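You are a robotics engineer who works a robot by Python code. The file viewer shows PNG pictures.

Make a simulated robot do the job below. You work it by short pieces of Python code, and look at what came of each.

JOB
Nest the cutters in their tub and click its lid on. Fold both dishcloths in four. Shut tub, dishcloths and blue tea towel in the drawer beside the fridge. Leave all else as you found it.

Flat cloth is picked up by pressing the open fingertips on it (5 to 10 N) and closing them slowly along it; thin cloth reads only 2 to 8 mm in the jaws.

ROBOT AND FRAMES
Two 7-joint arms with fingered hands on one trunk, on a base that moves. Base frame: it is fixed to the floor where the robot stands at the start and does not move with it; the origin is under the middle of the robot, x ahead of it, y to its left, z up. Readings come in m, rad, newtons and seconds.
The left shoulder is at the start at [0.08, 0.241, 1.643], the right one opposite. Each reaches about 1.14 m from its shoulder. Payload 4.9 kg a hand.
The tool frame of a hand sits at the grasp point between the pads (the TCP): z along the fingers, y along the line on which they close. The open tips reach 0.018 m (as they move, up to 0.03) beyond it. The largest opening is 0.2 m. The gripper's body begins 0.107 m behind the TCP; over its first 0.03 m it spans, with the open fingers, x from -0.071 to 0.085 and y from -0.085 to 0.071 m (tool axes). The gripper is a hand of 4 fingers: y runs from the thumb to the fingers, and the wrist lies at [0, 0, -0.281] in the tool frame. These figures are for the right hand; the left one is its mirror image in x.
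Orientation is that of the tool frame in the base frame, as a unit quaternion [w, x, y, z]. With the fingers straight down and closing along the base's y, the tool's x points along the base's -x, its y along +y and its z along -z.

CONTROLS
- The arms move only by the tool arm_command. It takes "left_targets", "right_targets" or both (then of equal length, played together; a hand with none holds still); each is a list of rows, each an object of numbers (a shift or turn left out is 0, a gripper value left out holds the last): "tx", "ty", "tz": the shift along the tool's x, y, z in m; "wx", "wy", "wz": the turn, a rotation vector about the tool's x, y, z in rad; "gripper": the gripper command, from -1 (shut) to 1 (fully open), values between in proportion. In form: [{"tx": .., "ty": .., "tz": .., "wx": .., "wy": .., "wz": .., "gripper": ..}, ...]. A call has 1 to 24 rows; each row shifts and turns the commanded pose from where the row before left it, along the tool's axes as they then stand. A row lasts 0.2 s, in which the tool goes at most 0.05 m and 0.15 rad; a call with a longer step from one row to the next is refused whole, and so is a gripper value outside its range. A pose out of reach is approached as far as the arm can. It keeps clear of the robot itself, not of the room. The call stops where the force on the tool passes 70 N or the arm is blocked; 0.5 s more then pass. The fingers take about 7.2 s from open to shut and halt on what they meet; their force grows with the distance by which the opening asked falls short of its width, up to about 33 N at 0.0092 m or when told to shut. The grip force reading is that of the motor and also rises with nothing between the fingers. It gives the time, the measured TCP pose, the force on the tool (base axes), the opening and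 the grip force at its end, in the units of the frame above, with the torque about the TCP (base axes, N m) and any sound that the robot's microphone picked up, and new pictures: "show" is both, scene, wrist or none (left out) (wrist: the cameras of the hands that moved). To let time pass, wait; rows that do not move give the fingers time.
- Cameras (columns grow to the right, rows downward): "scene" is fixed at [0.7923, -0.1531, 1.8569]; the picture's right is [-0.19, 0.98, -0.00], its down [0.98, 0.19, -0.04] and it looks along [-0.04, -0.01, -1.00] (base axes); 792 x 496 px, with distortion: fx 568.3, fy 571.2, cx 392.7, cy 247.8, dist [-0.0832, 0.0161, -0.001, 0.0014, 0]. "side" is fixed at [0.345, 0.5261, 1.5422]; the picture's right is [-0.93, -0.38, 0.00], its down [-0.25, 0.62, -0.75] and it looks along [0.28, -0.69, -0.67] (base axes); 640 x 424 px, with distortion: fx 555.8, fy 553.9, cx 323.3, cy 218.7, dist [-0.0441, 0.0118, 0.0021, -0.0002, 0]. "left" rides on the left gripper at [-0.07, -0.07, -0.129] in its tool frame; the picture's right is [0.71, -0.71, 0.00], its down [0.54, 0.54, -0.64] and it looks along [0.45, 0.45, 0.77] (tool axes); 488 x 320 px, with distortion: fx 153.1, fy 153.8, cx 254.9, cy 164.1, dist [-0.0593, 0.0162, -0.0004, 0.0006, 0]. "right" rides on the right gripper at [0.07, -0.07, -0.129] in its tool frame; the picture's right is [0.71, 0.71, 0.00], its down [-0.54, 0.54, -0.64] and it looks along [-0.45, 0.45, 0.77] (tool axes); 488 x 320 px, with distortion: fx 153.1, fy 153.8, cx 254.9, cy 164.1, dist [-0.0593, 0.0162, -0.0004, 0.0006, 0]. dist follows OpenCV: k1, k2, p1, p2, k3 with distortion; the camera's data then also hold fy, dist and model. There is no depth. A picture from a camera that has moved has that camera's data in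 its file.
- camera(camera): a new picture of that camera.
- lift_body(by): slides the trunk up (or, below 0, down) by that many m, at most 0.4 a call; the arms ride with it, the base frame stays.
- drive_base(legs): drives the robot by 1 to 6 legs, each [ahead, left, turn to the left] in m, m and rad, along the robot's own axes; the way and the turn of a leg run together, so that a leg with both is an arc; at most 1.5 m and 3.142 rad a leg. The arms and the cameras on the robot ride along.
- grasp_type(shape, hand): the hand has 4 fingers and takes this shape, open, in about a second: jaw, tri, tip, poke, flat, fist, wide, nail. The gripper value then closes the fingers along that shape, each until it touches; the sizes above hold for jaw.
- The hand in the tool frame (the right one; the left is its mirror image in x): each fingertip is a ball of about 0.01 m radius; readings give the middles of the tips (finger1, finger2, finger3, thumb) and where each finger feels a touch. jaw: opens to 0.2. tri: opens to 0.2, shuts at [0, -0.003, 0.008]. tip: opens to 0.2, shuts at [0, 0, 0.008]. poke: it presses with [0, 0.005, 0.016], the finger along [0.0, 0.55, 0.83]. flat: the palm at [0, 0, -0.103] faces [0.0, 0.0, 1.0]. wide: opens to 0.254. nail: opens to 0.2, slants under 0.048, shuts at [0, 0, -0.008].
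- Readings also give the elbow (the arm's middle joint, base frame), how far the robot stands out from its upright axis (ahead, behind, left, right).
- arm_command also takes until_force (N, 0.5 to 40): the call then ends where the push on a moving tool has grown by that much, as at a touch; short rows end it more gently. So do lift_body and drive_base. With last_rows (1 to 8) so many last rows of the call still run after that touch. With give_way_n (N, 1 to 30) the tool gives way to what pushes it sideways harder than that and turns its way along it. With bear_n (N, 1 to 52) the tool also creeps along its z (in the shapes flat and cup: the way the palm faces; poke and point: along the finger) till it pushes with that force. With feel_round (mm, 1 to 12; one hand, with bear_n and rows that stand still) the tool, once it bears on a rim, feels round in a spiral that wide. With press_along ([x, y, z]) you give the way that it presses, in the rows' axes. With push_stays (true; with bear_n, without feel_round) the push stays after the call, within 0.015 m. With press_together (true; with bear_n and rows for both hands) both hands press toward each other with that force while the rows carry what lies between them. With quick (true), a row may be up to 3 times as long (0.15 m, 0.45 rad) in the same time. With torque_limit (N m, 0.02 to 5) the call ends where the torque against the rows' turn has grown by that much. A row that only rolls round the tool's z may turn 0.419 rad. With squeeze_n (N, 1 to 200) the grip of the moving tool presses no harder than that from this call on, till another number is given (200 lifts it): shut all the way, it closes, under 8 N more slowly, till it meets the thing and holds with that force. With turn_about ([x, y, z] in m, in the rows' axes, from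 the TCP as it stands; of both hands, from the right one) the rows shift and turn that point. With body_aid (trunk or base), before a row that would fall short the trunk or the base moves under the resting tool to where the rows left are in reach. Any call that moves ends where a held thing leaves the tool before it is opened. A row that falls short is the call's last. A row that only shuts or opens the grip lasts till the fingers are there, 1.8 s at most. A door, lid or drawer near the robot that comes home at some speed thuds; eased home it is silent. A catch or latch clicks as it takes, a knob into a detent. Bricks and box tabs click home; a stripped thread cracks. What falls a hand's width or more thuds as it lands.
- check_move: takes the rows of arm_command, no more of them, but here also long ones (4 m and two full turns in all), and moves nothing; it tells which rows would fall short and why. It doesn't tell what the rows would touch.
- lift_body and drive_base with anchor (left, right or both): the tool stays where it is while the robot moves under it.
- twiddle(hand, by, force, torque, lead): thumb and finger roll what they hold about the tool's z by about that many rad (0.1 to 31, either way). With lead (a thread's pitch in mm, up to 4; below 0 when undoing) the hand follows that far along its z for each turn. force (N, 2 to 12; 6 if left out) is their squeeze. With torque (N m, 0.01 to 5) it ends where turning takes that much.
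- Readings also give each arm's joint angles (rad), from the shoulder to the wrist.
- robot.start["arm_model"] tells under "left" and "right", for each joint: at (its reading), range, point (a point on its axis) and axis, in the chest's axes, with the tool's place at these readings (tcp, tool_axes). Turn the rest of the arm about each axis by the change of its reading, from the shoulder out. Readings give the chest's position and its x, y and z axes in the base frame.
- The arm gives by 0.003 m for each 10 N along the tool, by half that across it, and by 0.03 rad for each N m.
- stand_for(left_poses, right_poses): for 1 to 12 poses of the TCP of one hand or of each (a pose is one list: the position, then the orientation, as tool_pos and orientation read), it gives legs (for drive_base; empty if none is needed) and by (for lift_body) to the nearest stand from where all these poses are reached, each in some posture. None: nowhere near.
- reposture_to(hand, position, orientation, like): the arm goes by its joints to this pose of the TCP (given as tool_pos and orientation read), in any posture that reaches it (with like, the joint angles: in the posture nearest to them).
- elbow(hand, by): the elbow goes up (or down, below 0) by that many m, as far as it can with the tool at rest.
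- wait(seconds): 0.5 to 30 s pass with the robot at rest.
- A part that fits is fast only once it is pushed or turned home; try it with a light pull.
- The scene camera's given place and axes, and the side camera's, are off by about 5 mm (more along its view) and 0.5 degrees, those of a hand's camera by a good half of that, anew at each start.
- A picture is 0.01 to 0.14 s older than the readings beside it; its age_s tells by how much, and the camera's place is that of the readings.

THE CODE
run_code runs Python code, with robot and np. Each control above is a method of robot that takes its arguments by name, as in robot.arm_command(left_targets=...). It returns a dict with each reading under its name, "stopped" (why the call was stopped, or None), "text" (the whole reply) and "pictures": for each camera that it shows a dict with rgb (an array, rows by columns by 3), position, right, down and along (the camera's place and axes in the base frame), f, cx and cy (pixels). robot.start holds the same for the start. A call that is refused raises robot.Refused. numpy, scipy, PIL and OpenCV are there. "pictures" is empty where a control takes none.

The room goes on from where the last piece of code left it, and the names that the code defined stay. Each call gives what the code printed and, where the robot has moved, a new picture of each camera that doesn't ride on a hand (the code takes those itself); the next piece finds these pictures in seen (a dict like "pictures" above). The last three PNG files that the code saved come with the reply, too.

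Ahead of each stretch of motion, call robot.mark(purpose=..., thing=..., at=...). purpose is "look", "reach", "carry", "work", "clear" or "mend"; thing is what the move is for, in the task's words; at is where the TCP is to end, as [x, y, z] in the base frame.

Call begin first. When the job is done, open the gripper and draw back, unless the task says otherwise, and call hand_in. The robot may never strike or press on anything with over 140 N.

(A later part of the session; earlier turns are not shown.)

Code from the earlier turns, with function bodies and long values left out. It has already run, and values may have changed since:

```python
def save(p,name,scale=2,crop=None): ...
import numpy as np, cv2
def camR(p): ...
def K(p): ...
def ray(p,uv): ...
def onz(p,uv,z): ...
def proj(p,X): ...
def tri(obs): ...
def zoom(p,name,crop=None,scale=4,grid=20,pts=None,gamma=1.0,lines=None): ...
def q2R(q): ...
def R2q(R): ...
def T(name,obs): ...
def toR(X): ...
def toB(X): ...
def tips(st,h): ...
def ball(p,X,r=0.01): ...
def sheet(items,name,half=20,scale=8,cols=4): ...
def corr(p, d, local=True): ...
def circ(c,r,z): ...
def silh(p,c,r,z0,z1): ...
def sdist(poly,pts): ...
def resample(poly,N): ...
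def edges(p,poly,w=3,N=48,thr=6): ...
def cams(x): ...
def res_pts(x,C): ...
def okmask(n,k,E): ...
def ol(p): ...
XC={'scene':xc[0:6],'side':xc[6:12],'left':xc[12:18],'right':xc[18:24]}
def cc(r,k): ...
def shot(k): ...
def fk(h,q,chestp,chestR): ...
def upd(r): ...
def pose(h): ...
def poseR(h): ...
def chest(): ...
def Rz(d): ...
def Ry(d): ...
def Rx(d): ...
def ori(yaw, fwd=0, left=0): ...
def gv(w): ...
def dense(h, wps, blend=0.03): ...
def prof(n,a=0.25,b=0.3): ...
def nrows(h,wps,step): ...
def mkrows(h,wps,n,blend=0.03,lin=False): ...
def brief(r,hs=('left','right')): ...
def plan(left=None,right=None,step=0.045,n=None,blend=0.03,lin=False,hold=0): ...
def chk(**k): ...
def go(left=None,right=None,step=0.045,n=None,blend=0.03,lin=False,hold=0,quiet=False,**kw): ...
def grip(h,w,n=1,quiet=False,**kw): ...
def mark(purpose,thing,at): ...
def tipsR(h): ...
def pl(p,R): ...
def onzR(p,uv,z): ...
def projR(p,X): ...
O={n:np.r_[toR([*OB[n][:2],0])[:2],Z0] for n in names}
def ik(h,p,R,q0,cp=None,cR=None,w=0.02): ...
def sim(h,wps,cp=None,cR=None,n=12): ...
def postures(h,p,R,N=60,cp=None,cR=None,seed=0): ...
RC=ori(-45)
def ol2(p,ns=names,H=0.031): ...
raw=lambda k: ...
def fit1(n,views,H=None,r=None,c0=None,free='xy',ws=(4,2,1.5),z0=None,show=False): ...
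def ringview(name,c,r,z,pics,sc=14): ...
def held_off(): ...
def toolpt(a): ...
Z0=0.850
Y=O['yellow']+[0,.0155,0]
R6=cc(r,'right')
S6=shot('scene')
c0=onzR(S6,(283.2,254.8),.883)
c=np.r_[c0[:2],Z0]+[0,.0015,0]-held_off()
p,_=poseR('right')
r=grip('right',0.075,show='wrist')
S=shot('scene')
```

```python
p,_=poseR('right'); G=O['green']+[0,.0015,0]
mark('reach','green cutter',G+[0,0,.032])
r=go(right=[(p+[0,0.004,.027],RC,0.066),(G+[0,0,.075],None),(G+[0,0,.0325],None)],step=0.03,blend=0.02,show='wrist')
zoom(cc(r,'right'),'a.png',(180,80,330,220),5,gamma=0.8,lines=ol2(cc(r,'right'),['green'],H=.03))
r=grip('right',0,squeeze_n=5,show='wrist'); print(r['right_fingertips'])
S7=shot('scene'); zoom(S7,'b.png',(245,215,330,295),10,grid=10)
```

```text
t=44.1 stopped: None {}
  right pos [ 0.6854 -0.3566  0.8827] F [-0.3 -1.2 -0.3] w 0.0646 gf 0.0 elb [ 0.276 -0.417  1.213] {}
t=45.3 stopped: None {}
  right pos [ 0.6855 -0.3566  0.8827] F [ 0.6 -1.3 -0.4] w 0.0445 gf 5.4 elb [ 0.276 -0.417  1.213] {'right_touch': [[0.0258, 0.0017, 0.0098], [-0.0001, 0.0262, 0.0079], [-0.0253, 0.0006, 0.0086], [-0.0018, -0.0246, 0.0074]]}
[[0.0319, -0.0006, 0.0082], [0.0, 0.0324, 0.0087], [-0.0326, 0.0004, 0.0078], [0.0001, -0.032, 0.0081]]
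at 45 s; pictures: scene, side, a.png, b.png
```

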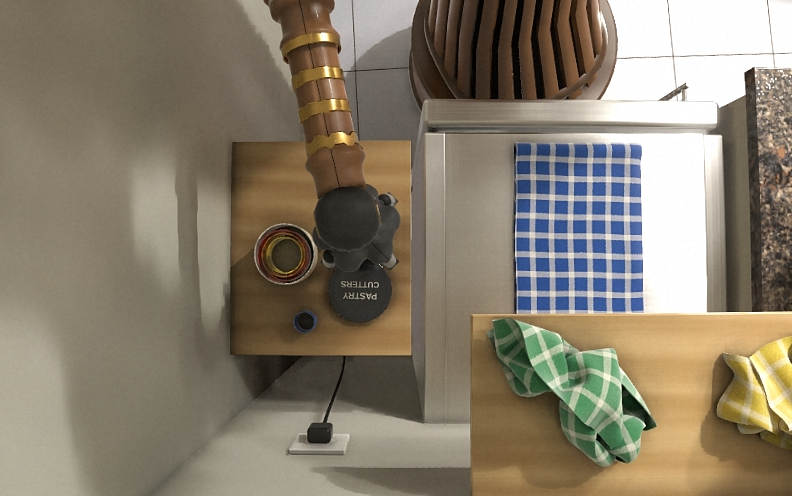

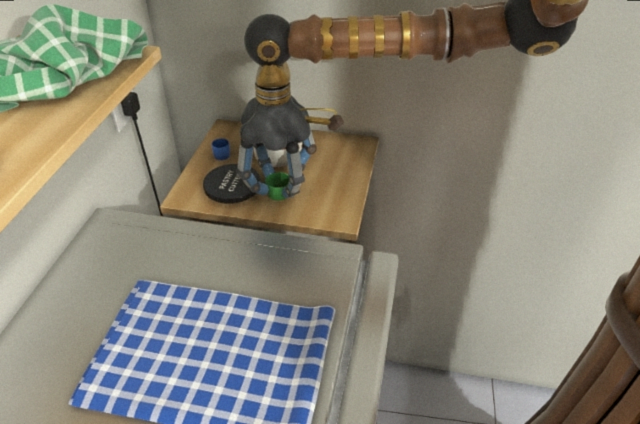

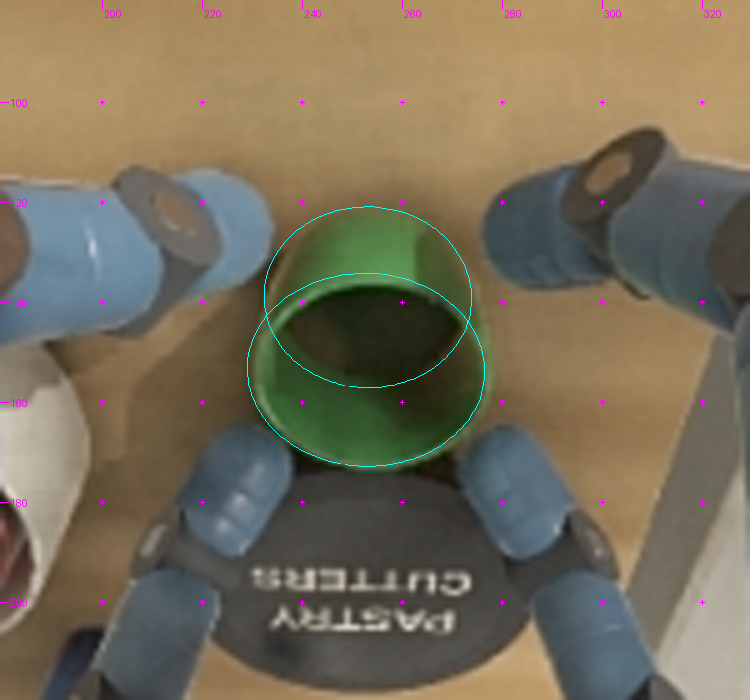

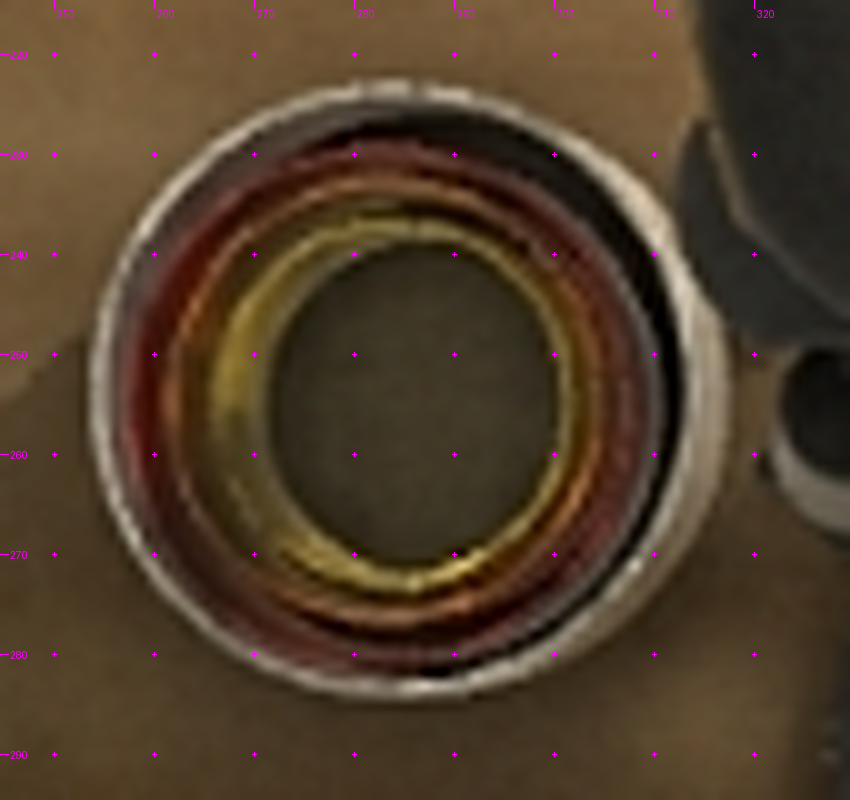

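```python
c0=onzR(S7,(284.0,254.8),.883); print(c0)
p,_=poseR('right'); c=np.r_[c0[:2],Z0]+[0,.0012,0]-held_off()
mark('carry','green cutter',c+[0,0,.057])
r=go(right=[(p+[0,0,.064],RC),(c+[0,0,.096],None),(c+[0,0,.0575],None)],step=0.028,blend=0.02,show='wrist')
zoom(cc(r,'right'),'a.png',(180,80,330,200),6,gamma=0.8)
if r['right_contact_force'][2]<2.5:
    mark('clear','green cutter',c+[0,0,.057])
    r=grip('right',0.055,show='wrist'); zoom(cc(r,'right'),'b.png',(180,80,330,200),6,gamma=0.8)
```

```text
[ 0.7232 -0.4894  0.883 ]
t=48.0 stopped: None {}
  right pos [ 0.7216 -0.4885  0.9077] F [-0.4 -2.6  0.9] w 0.0445 gf 5.3 elb [ 0.311 -0.459  1.253] {'right_touch': [[0.0247, 0.0009, 0.0086], [-0.0002, 0.0254, 0.0076], [-0.0257, 0.0015, 0.0081], [-0.0008, -0.0241, 0.0073]]}
t=49.2 stopped: None {}
  right pos [ 0.7219 -0.4879  0.9075] F [-0.3 -2.5  0.8] w 0.0536 gf 0.0 elb [ 0.312 -0.458  1.252] {}
at 49 s; pictures: scene, side, a.png, b.png
```

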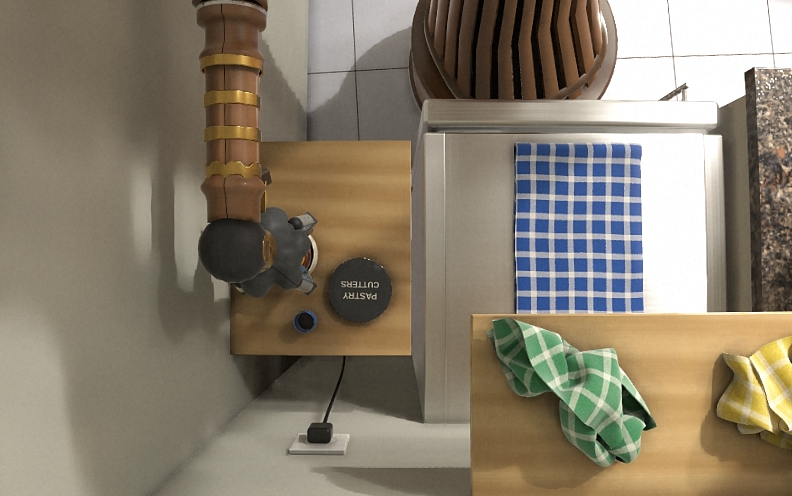

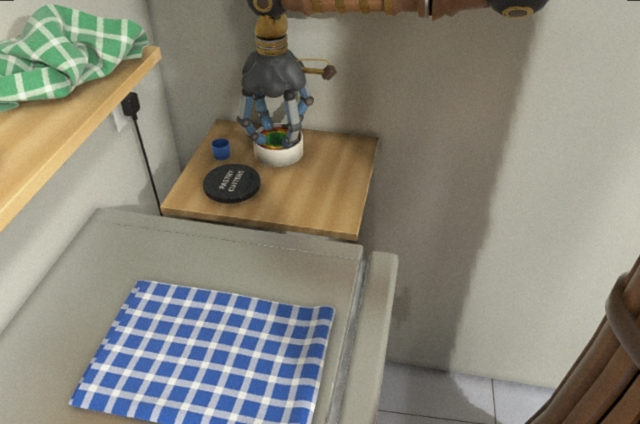

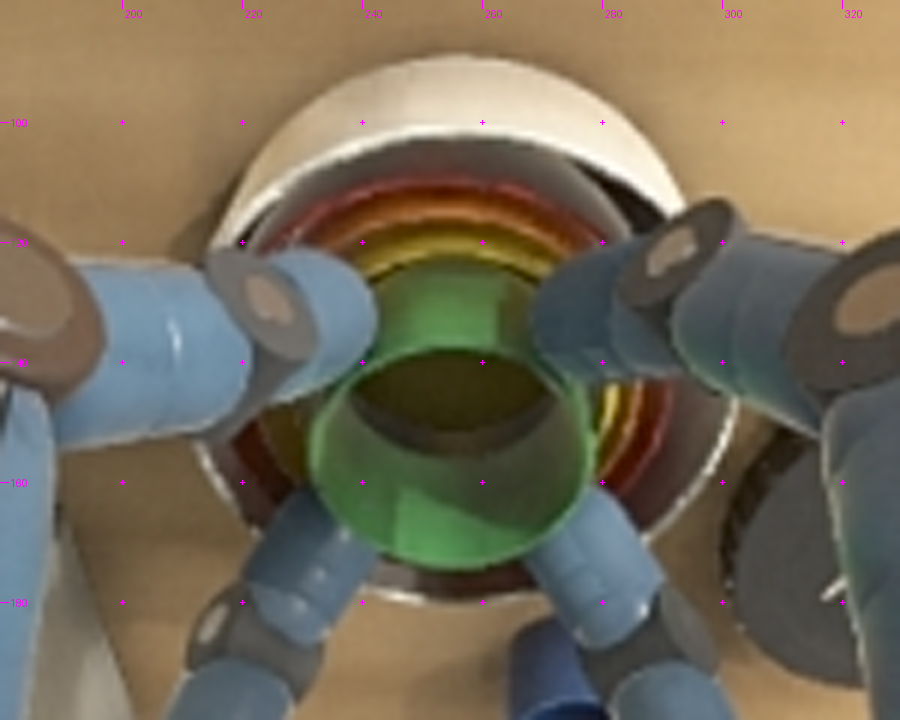

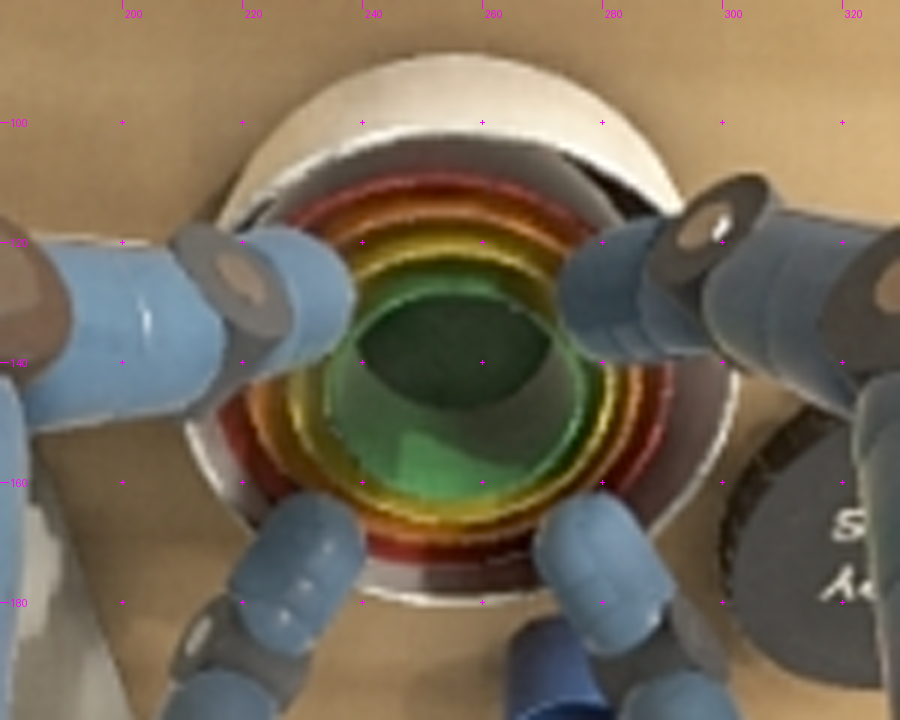

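```python
p,_=poseR('right'); B=np.array([0.8384,-0.4558+.0018,Z0])
mark('reach','blue cutter',B+[0,0,.032])
r=go(right=[(p+[0.004,0,.03],RC),(B+[0,0,.08],None),(B+[0,0,.0325],None)],step=0.03,blend=0.02,show='wrist')
zoom(cc(r,'right'),'a.png',(180,80,330,220),5,gamma=0.8,lines=ol2(cc(r,'right'),['blue'],H=.03))
r=grip('right',0,squeeze_n=5,show='wrist'); print(r['right_fingertips'])
S8=shot('scene'); zoom(S8,'b.png',(245,215,330,295),10,grid=10,gamma=.7)
```

```text
t=51.6 stopped: None {}
  right pos [ 0.8388 -0.4538  0.8823] F [-0.5 -0.9  0.1] w 0.0534 gf 0.0 elb [ 0.434 -0.435  1.269] {}
t=52.9 stopped: None {}
  right pos [ 0.8387 -0.4541  0.8824] F [-0.5 -1.   0.1] w 0.0319 gf 5.1 elb [ 0.434 -0.435  1.269] {'right_touch': [[0.018, 0.0003, 0.0076], [0.0008, 0.019, 0.0085], [-0.0173, 0.0004, 0.0072], [-0.0002, -0.0175, 0.0082]]}
[[0.0263, 0.0001, 0.0087], [0.0003, 0.0272, 0.0083], [-0.0274, 0.0, 0.0082], [-0.0002, -0.0247, 0.0073]]
at 53 s; pictures: scene, side, a.png, b.png
```

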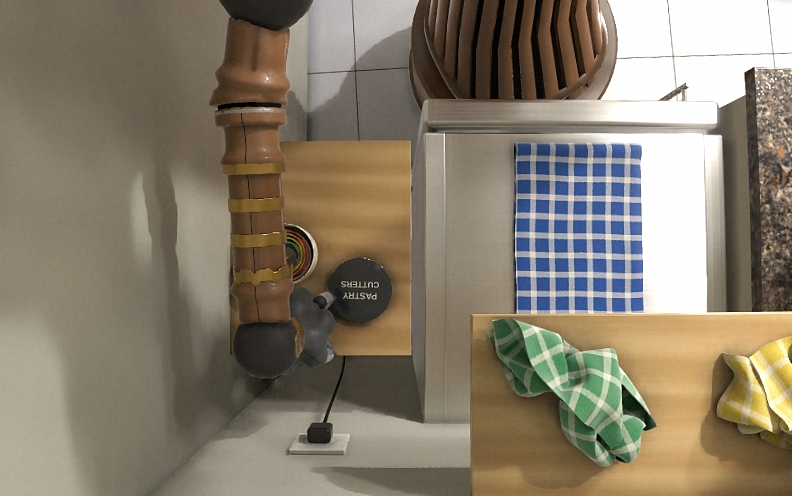

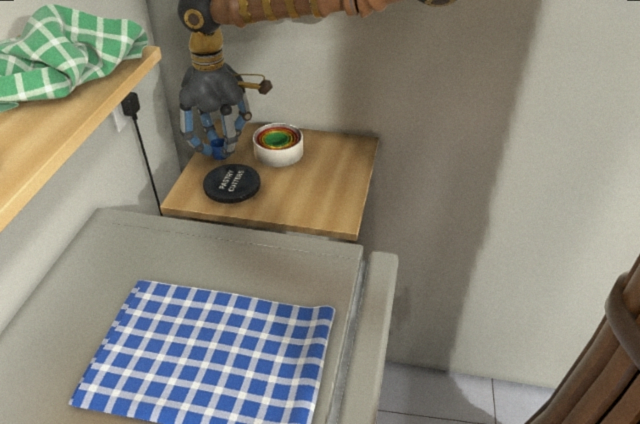

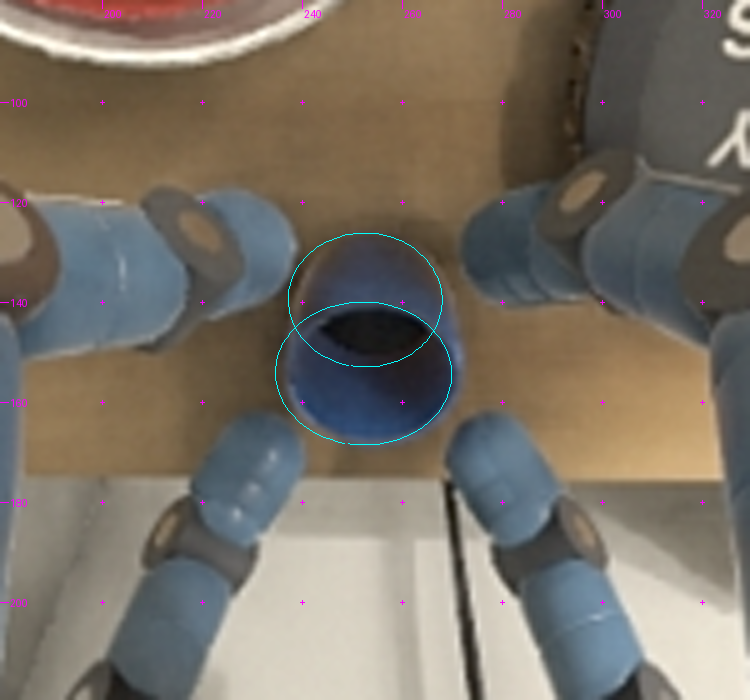

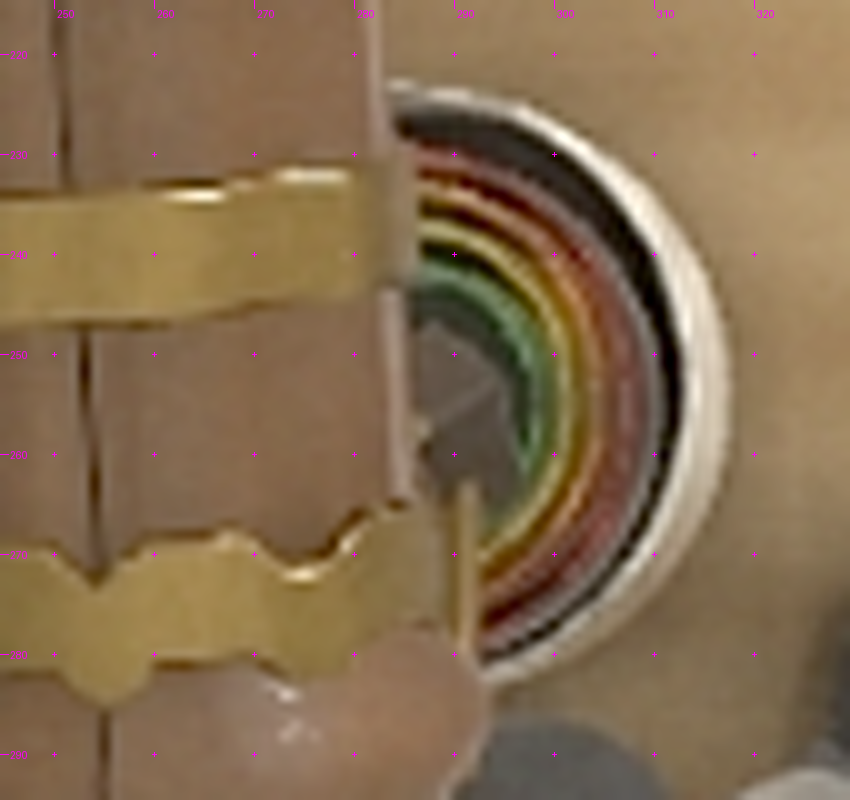

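```python
p,_=poseR('right'); c=np.array([0.724,-0.4877,Z0])-held_off()*0.7
mark('carry','blue cutter',c+[0,0,.055])
r=go(right=[(p+[0,0,.064],RC),(c+[0,0,.095],None),(c+[0,0,.055],None)],step=0.028,blend=0.02,show='wrist')
zoom(cc(r,'right'),'a.png',(180,80,330,200),6,gamma=0.8)
if r['right_contact_force'][2]<2.5:
    mark('clear','blue cutter',c+[0,0,.055])
    r=grip('right',0.043,show='wrist'); zoom(cc(r,'right'),'b.png',(180,80,330,200),6,gamma=0.8)
zoom(R6,'c.png',(300,0,420,140),6,gamma=0.5)
```

```text
t=55.6 stopped: None {}
  right pos [ 0.7224 -0.4882  0.9057] F [-0.4 -2.   0.2] w 0.0319 gf 5.0 elb [ 0.313 -0.457  1.251] {'right_touch': [[0.0178, -0.0005, 0.0078], [0.0011, 0.0187, 0.0086], [-0.0179, -0.0002, 0.0076], [0.0002, -0.0168, 0.0076]]}
t=56.7 stopped: None {}
  right pos [ 0.7229 -0.4885  0.9054] F [-0.3 -1.5  0.9] w 0.042 gf 0.0 elb [ 0.314 -0.457  1.251] {}
at 57 s; pictures: scene, side, a.png, b.png, c.png
```

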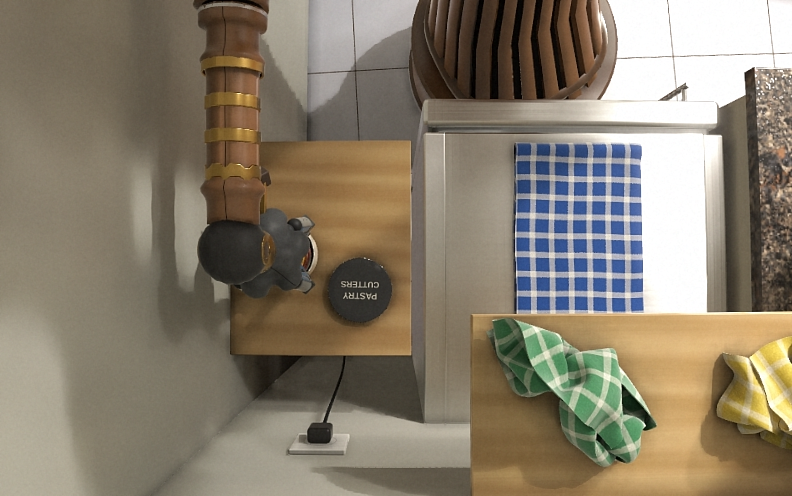

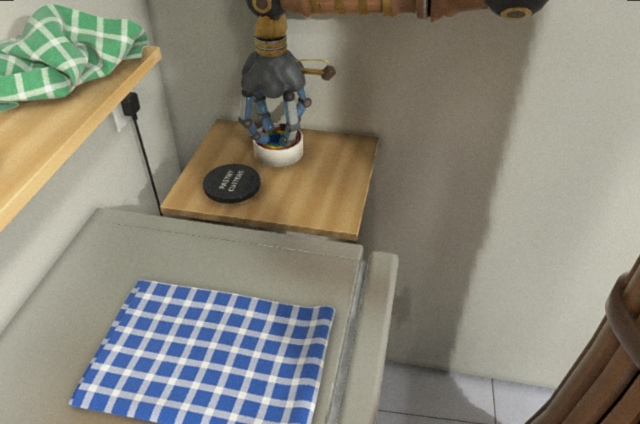

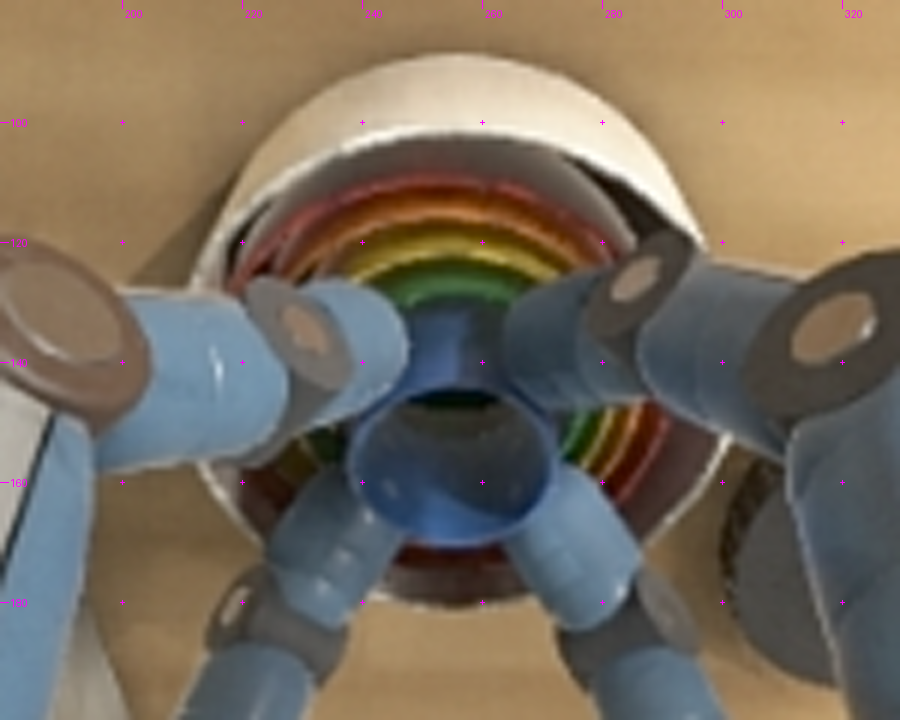

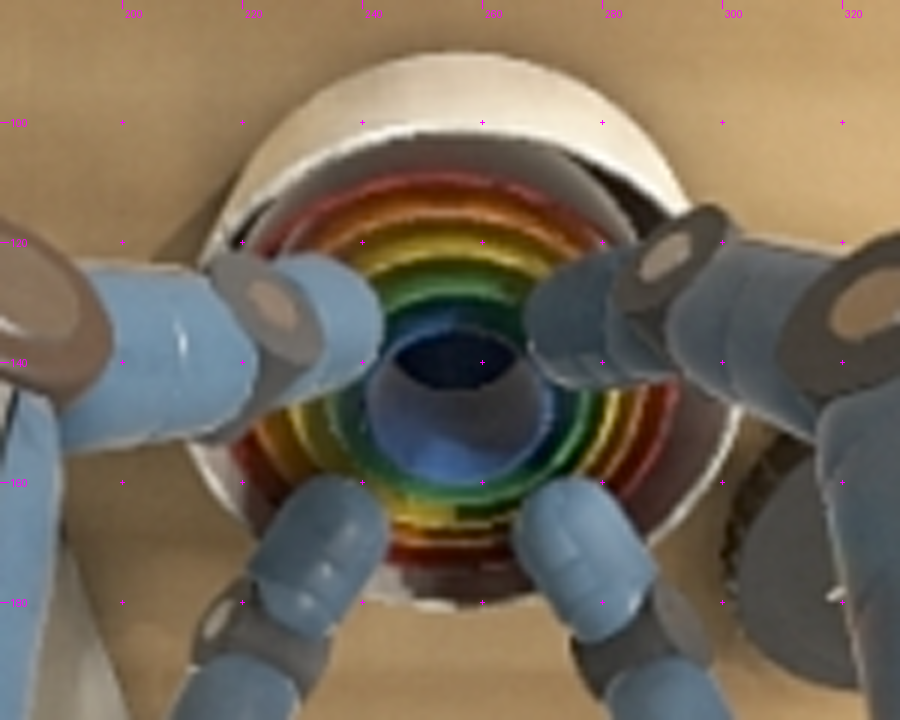

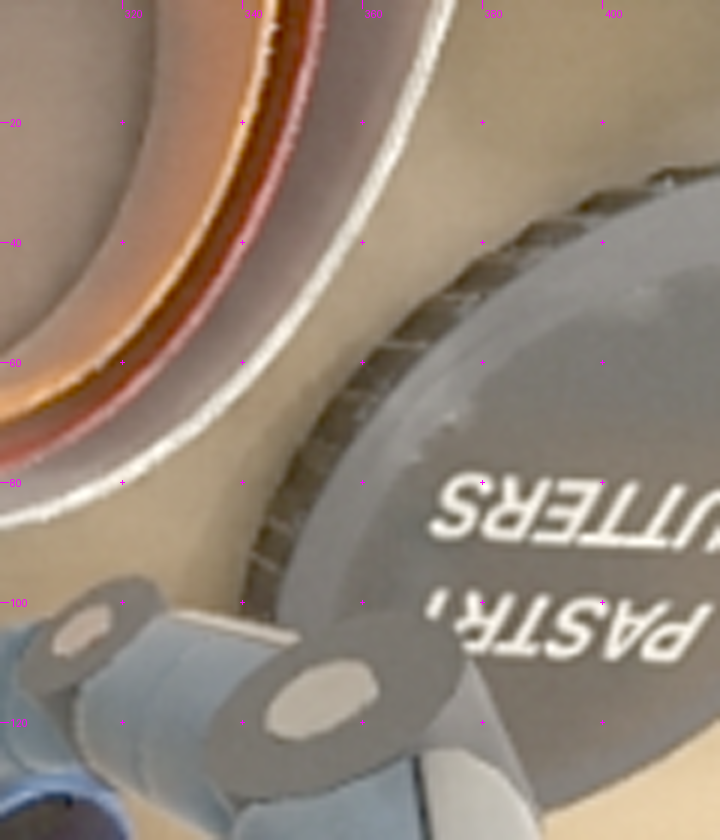

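```python
Rtub=r['pictures']['right']; ptub=poseR('right')
p,_=poseR('right'); LD=np.array([0.7833,-0.3592,Z0]); RL=ori(-57)
mark('reach','lid',LD+[0,0,.02])
r=go(right=[(p+[0.002,0.004,.035],RC,0.126),(LD+[0,0,.075],RL),(LD+[0,0,.045],None)],n=16,blend=0.02,show='wrist')
R9=cc(r,'right'); S9=shot('scene'); D9=shot('side')
zoom(R9,'a.png',(130,40,380,250),5,gamma=0.8,lines=ol2(R9,['lid','tub'],H=.03))
zoom(S9,'b.png',(245,215,330,295),10,grid=10,gamma=.7)
print(r['right_fingertips'])
```

```text
t=60.4 stopped: None {}
  right pos [ 0.7832 -0.3585  0.8953] F [ 0.1 -0.9 -0.1] w 0.1256 gf 0.0 elb [ 0.371 -0.41   1.219] {}
[[0.0713, 0.0, 0.0091], [-0.0007, 0.0719, 0.0075], [-0.0726, -0.0003, 0.0083], [0.0004, -0.0722, 0.0091]]
at 60 s; pictures: scene, side, a.png, b.png
```

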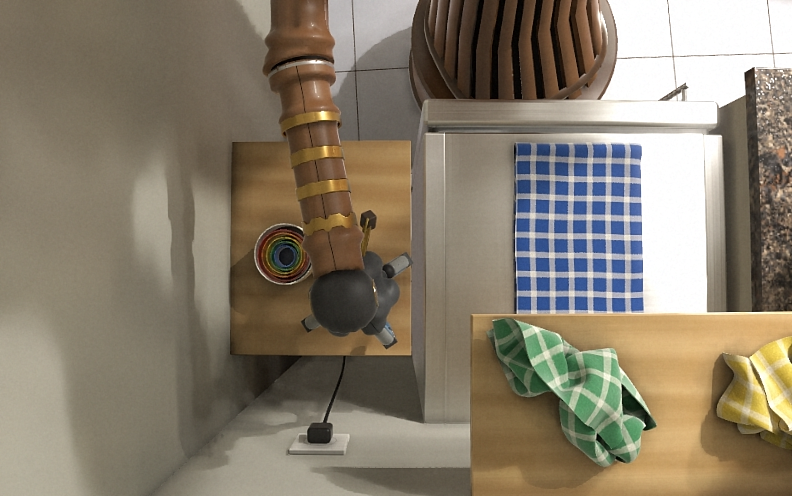

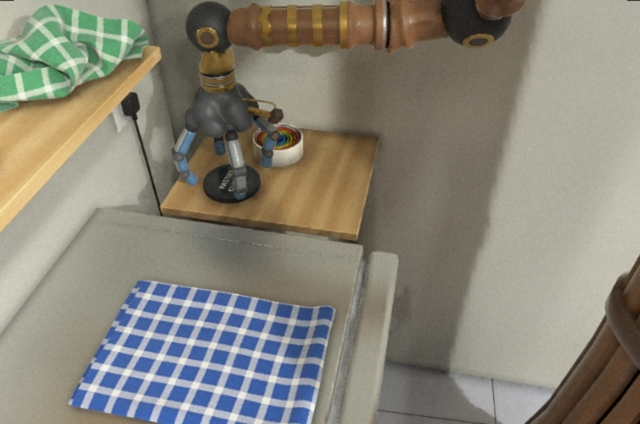

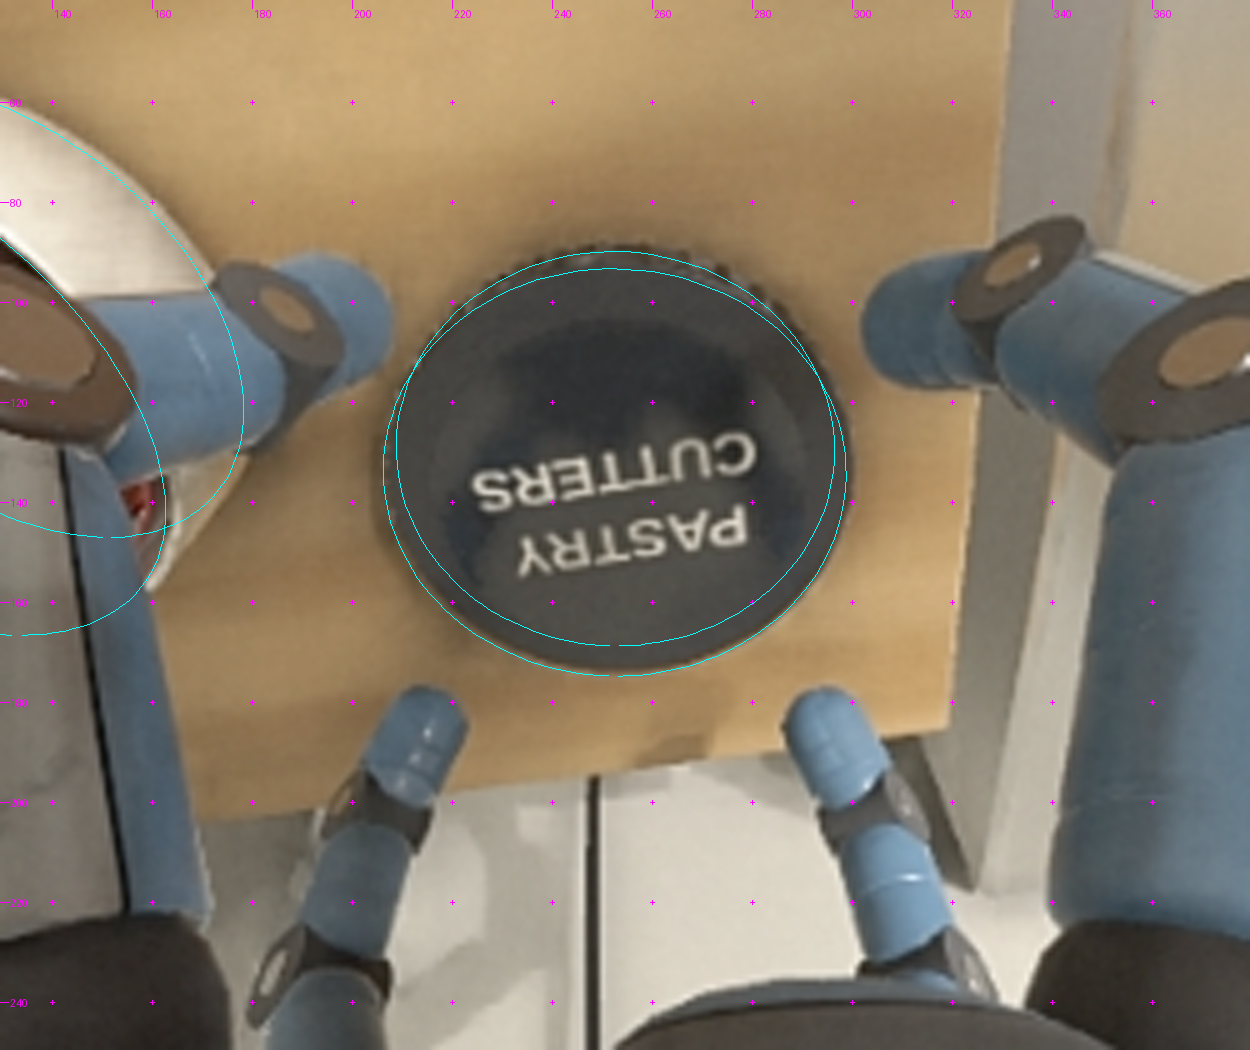

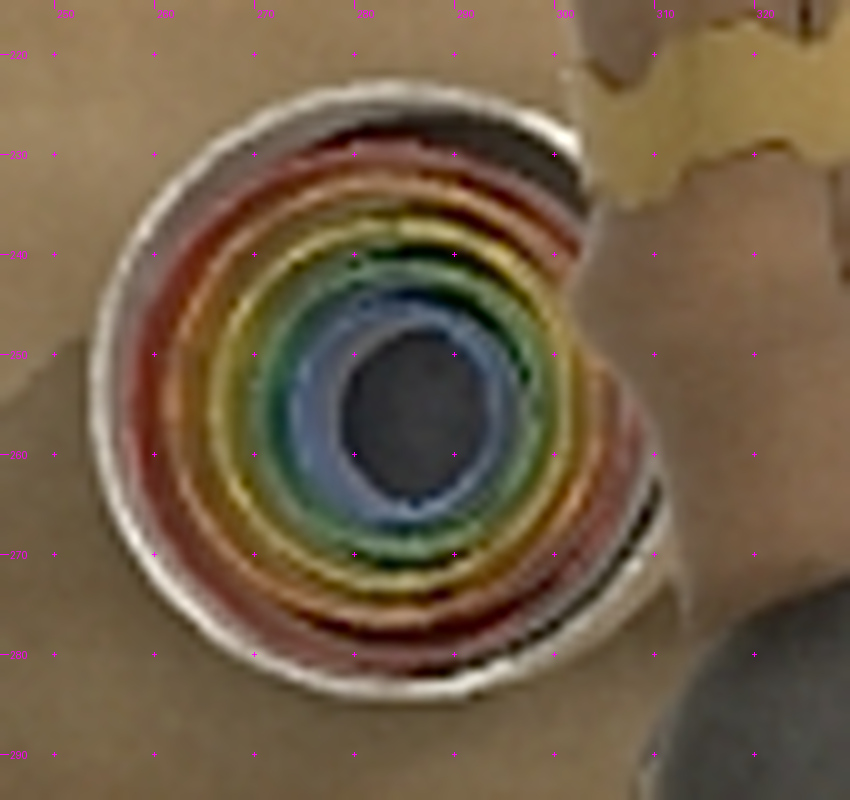

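```python
r=go(right=[(LD+[-.0005,0,.017],RL)],n=6,until_force=5)
print(r['text'].split('\n')[0:2])
p,_=poseR('right'); F=r['right_contact_force'][2]
```

```text
t=62.4 stopped: stopped in row 6 (right hand): the force on the tool changed by as much as was asked; the commanded pose now lies on the row's line, as far along as the tool got {}
  right pos [ 0.7831 -0.359   0.8694] F [ 0.8 -1.3  0.9] w 0.1258 gf 0.1 elb [ 0.373 -0.403  1.216] {'right_touch': [[0.0751, -0.0024, 0.0204], None, [-0.0744, -0.0015, 0.0199], None]}
['time_s: 62.4', 'left_tool_pos: [-0.1622, 0.6035, 0.9397]']
at 62 s; pictures: scene, side
```

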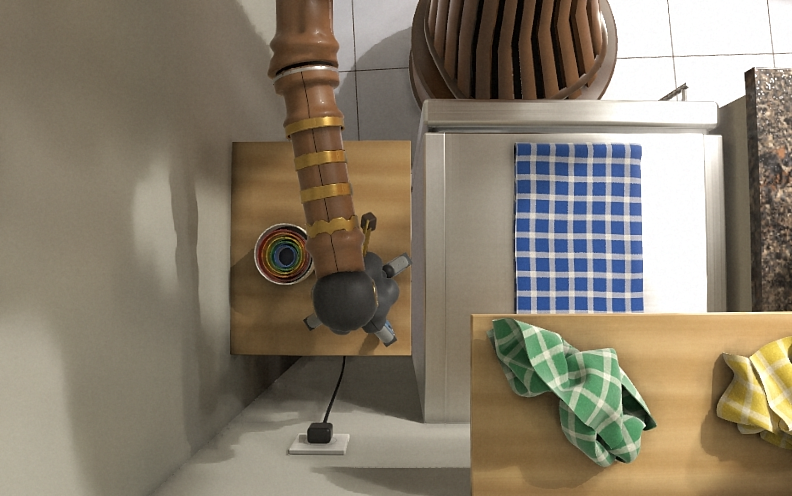

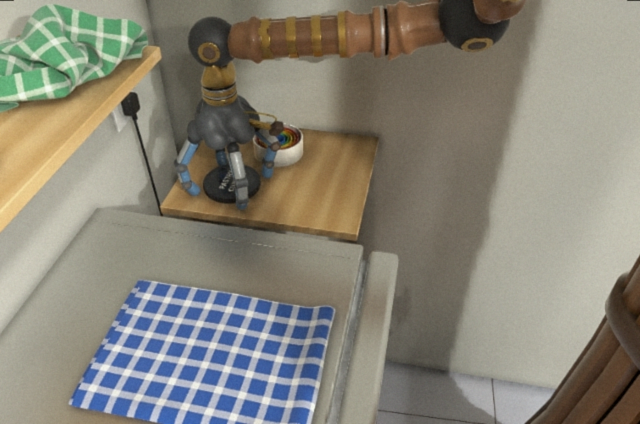

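```python
r=grip('right',0,squeeze_n=10,show='wrist'); print(r['right_fingertips'])
R10=cc(r,'right'); Rt=corr(Rtub,XC['right'])
zoom(R10,'a.png',(170,70,340,210),7,gamma=0.7,grid=10)
p,_=poseR('right'); print(p,held_off())
fit1('lid',[(R10,lambda e:(e[:,1]>128)&~((e[:,1]>165)&(abs(e[:,0]-255)>22))|(abs(e[:,0]-255)<28))],c0=p,free='xyrh',ws=(3,2,1.5))
```

```text
t=64.1 stopped: None {}
  right pos [ 0.7831 -0.3593  0.8691] F [ 0.8 -1.6  0. ] w 0.1051 gf 9.9 elb [ 0.373 -0.403  1.215] {'right_touch': [[0.0548, -0.0017, 0.0078], [0.0006, 0.0559, 0.0081], [-0.0554, 0.0007, 0.0083], [-0.001, -0.0553, 0.0078]]}
[[0.0619, -0.0002, 0.0078], [0.0006, 0.0632, 0.0085], [-0.063, 0.0005, 0.0082], [-0.0004, -0.0628, 0.0081]]
[ 0.7831 -0.3593  0.8691] [ 0.0005 -0.0004 -0.    ]
lid [ 0.7833 -0.3585] [0.0553 0.0135] [40] 6.7
at 64 s; pictures: scene, side, a.png
```

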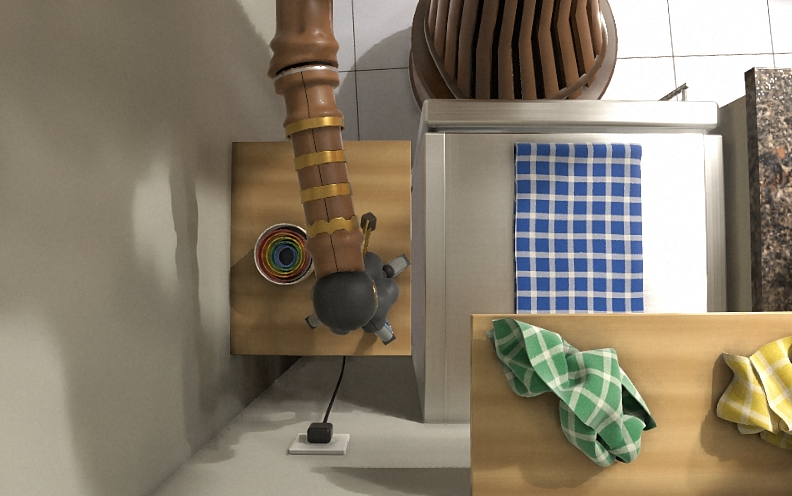

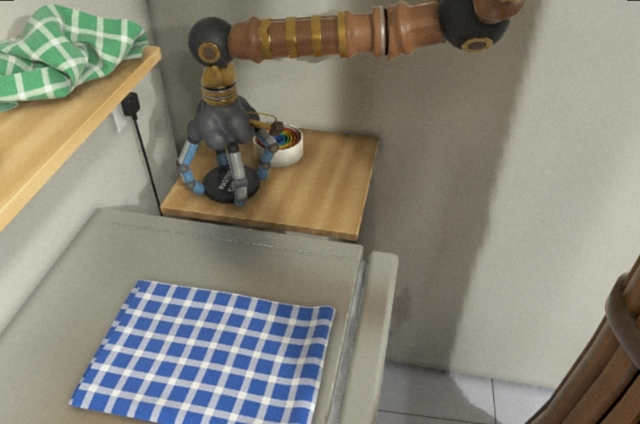

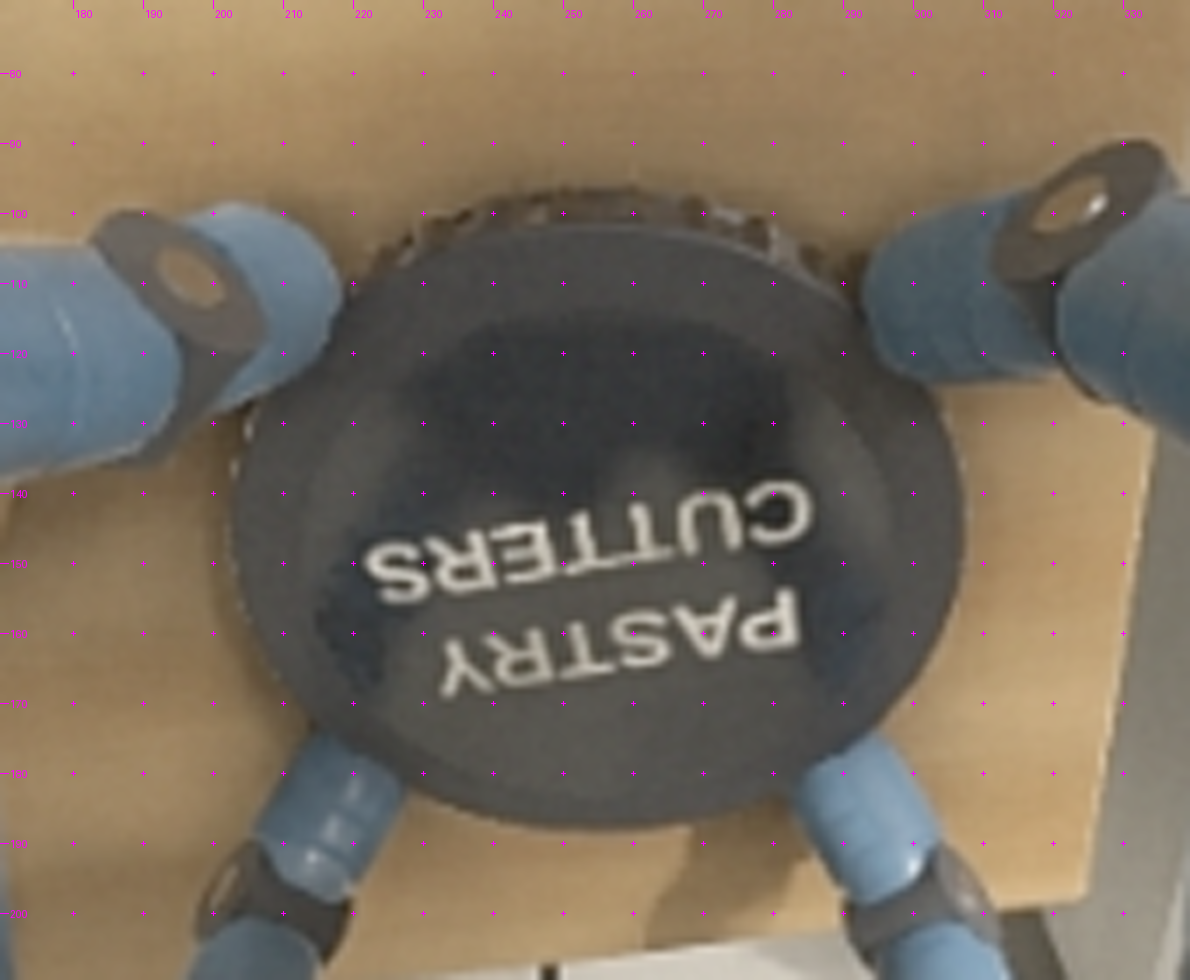

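```python
Z0=0.8495
m=lambda e:((e[:,1]<120))|((e[:,1]>135)&(e[:,1]<158))|((e[:,1]>172)&(abs(e[:,0]-256)<14))
a=fit1('tub',[(Rt,m)],c0=(0.722,-0.487),free='xyrh',ws=(3,2,1.5),H=.042)
b=fit1('tub',[(S9,lambda e:(e[:,0]<298)|(e[:,1]>276))],c0=(0.722,-0.489),ws=(1.5,1.2),H=.042)
fit1('lid',[(S8,lambda e:(e[:,0]>345))],ws=(1.5,1.2),H=.013)
fit1('lid',[(R9,None)],ws=(2,1.5),H=.0135)
fit1('lid',[(R10,lambda e:(e[:,1]>128)&~((e[:,1]>165)&(abs(e[:,0]-255)>22))|(abs(e[:,0]-255)<28))],c0=p,free='xyrh',ws=(3,2,1.5))
zoom(Rt,'a.png',(195,80,315,190),9,gamma=0.8,grid=10,lines=[proj(Rt,circ(toB(a),.052,z)) for z in (Z0,Z0+.042)])
```

```text
tub [ 0.7222 -0.4866] [0.0529 0.0389] [38] 8.6
tub [ 0.721  -0.4885] [0.052 0.042] [45] 5.6
lid [ 0.7842 -0.3606] [0.0553 0.013 ] [33] 5.3
lid [ 0.7825 -0.3591] [0.0553 0.0135] [69] 15.8
lid [ 0.7837 -0.3586] [0.0555 0.0135] [40] 6.7
at 64 s; pictures: a.png
```

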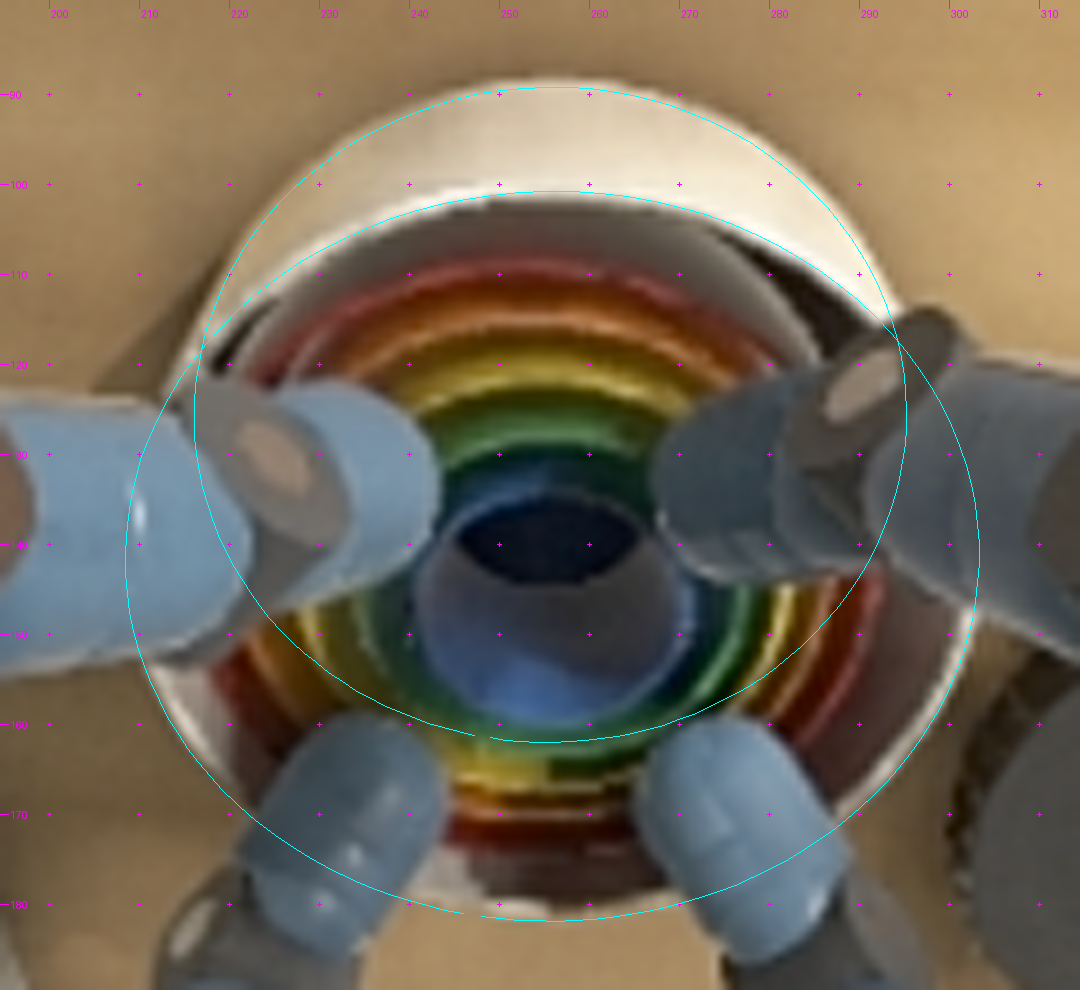

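```python
p,_=poseR('right'); c=np.array([0.7205,-0.4876,0])
mark('carry','lid',c+[0,0,.905])
r=go(right=[(p+[0,0,.07],RL),(c+[0,0,.942],RC),(c+[0,0,.917],None)],step=0.025,blend=0.02,show='wrist')
R11=cc(r,'right'); p,R=poseR('right'); print(R[:,2])
zoom(R11,'a.png',(170,70,340,210),7,gamma=0.7,grid=10,lines=[proj(R11,circ(toB(a),.052,z)) for z in (Z0,)])
fit1('lid',[(R11,lambda e:(e[:,1]>128)&~((e[:,1]>165)&(abs(e[:,0]-255)>22))|(abs(e[:,0]-255)<28))],c0=p,free='xyrh',ws=(2,1.5),z0=p[2]-.0196)
D=shot('side'); zoom(D,'b.png',(235,100,325,180),10,grid=10)
```

```text
t=67.1 stopped: None {}
  right pos [ 0.7195 -0.4879  0.9167] F [ 0.7 -1.3 -0.6] w 0.1051 gf 9.9 elb [ 0.306 -0.46   1.253] {'right_touch': [[0.0554, -0.0013, 0.0084], [0.0007, 0.056, 0.0073], [-0.0561, 0.001, 0.0077], [0.0, -0.0543, 0.0084]]}
[ 0.0018 -0.0009 -1.    ]
lid [ 0.7203 -0.487 ] [0.0558 0.0129] [46] 7.6
at 67 s; pictures: scene, side, a.png, b.png
```

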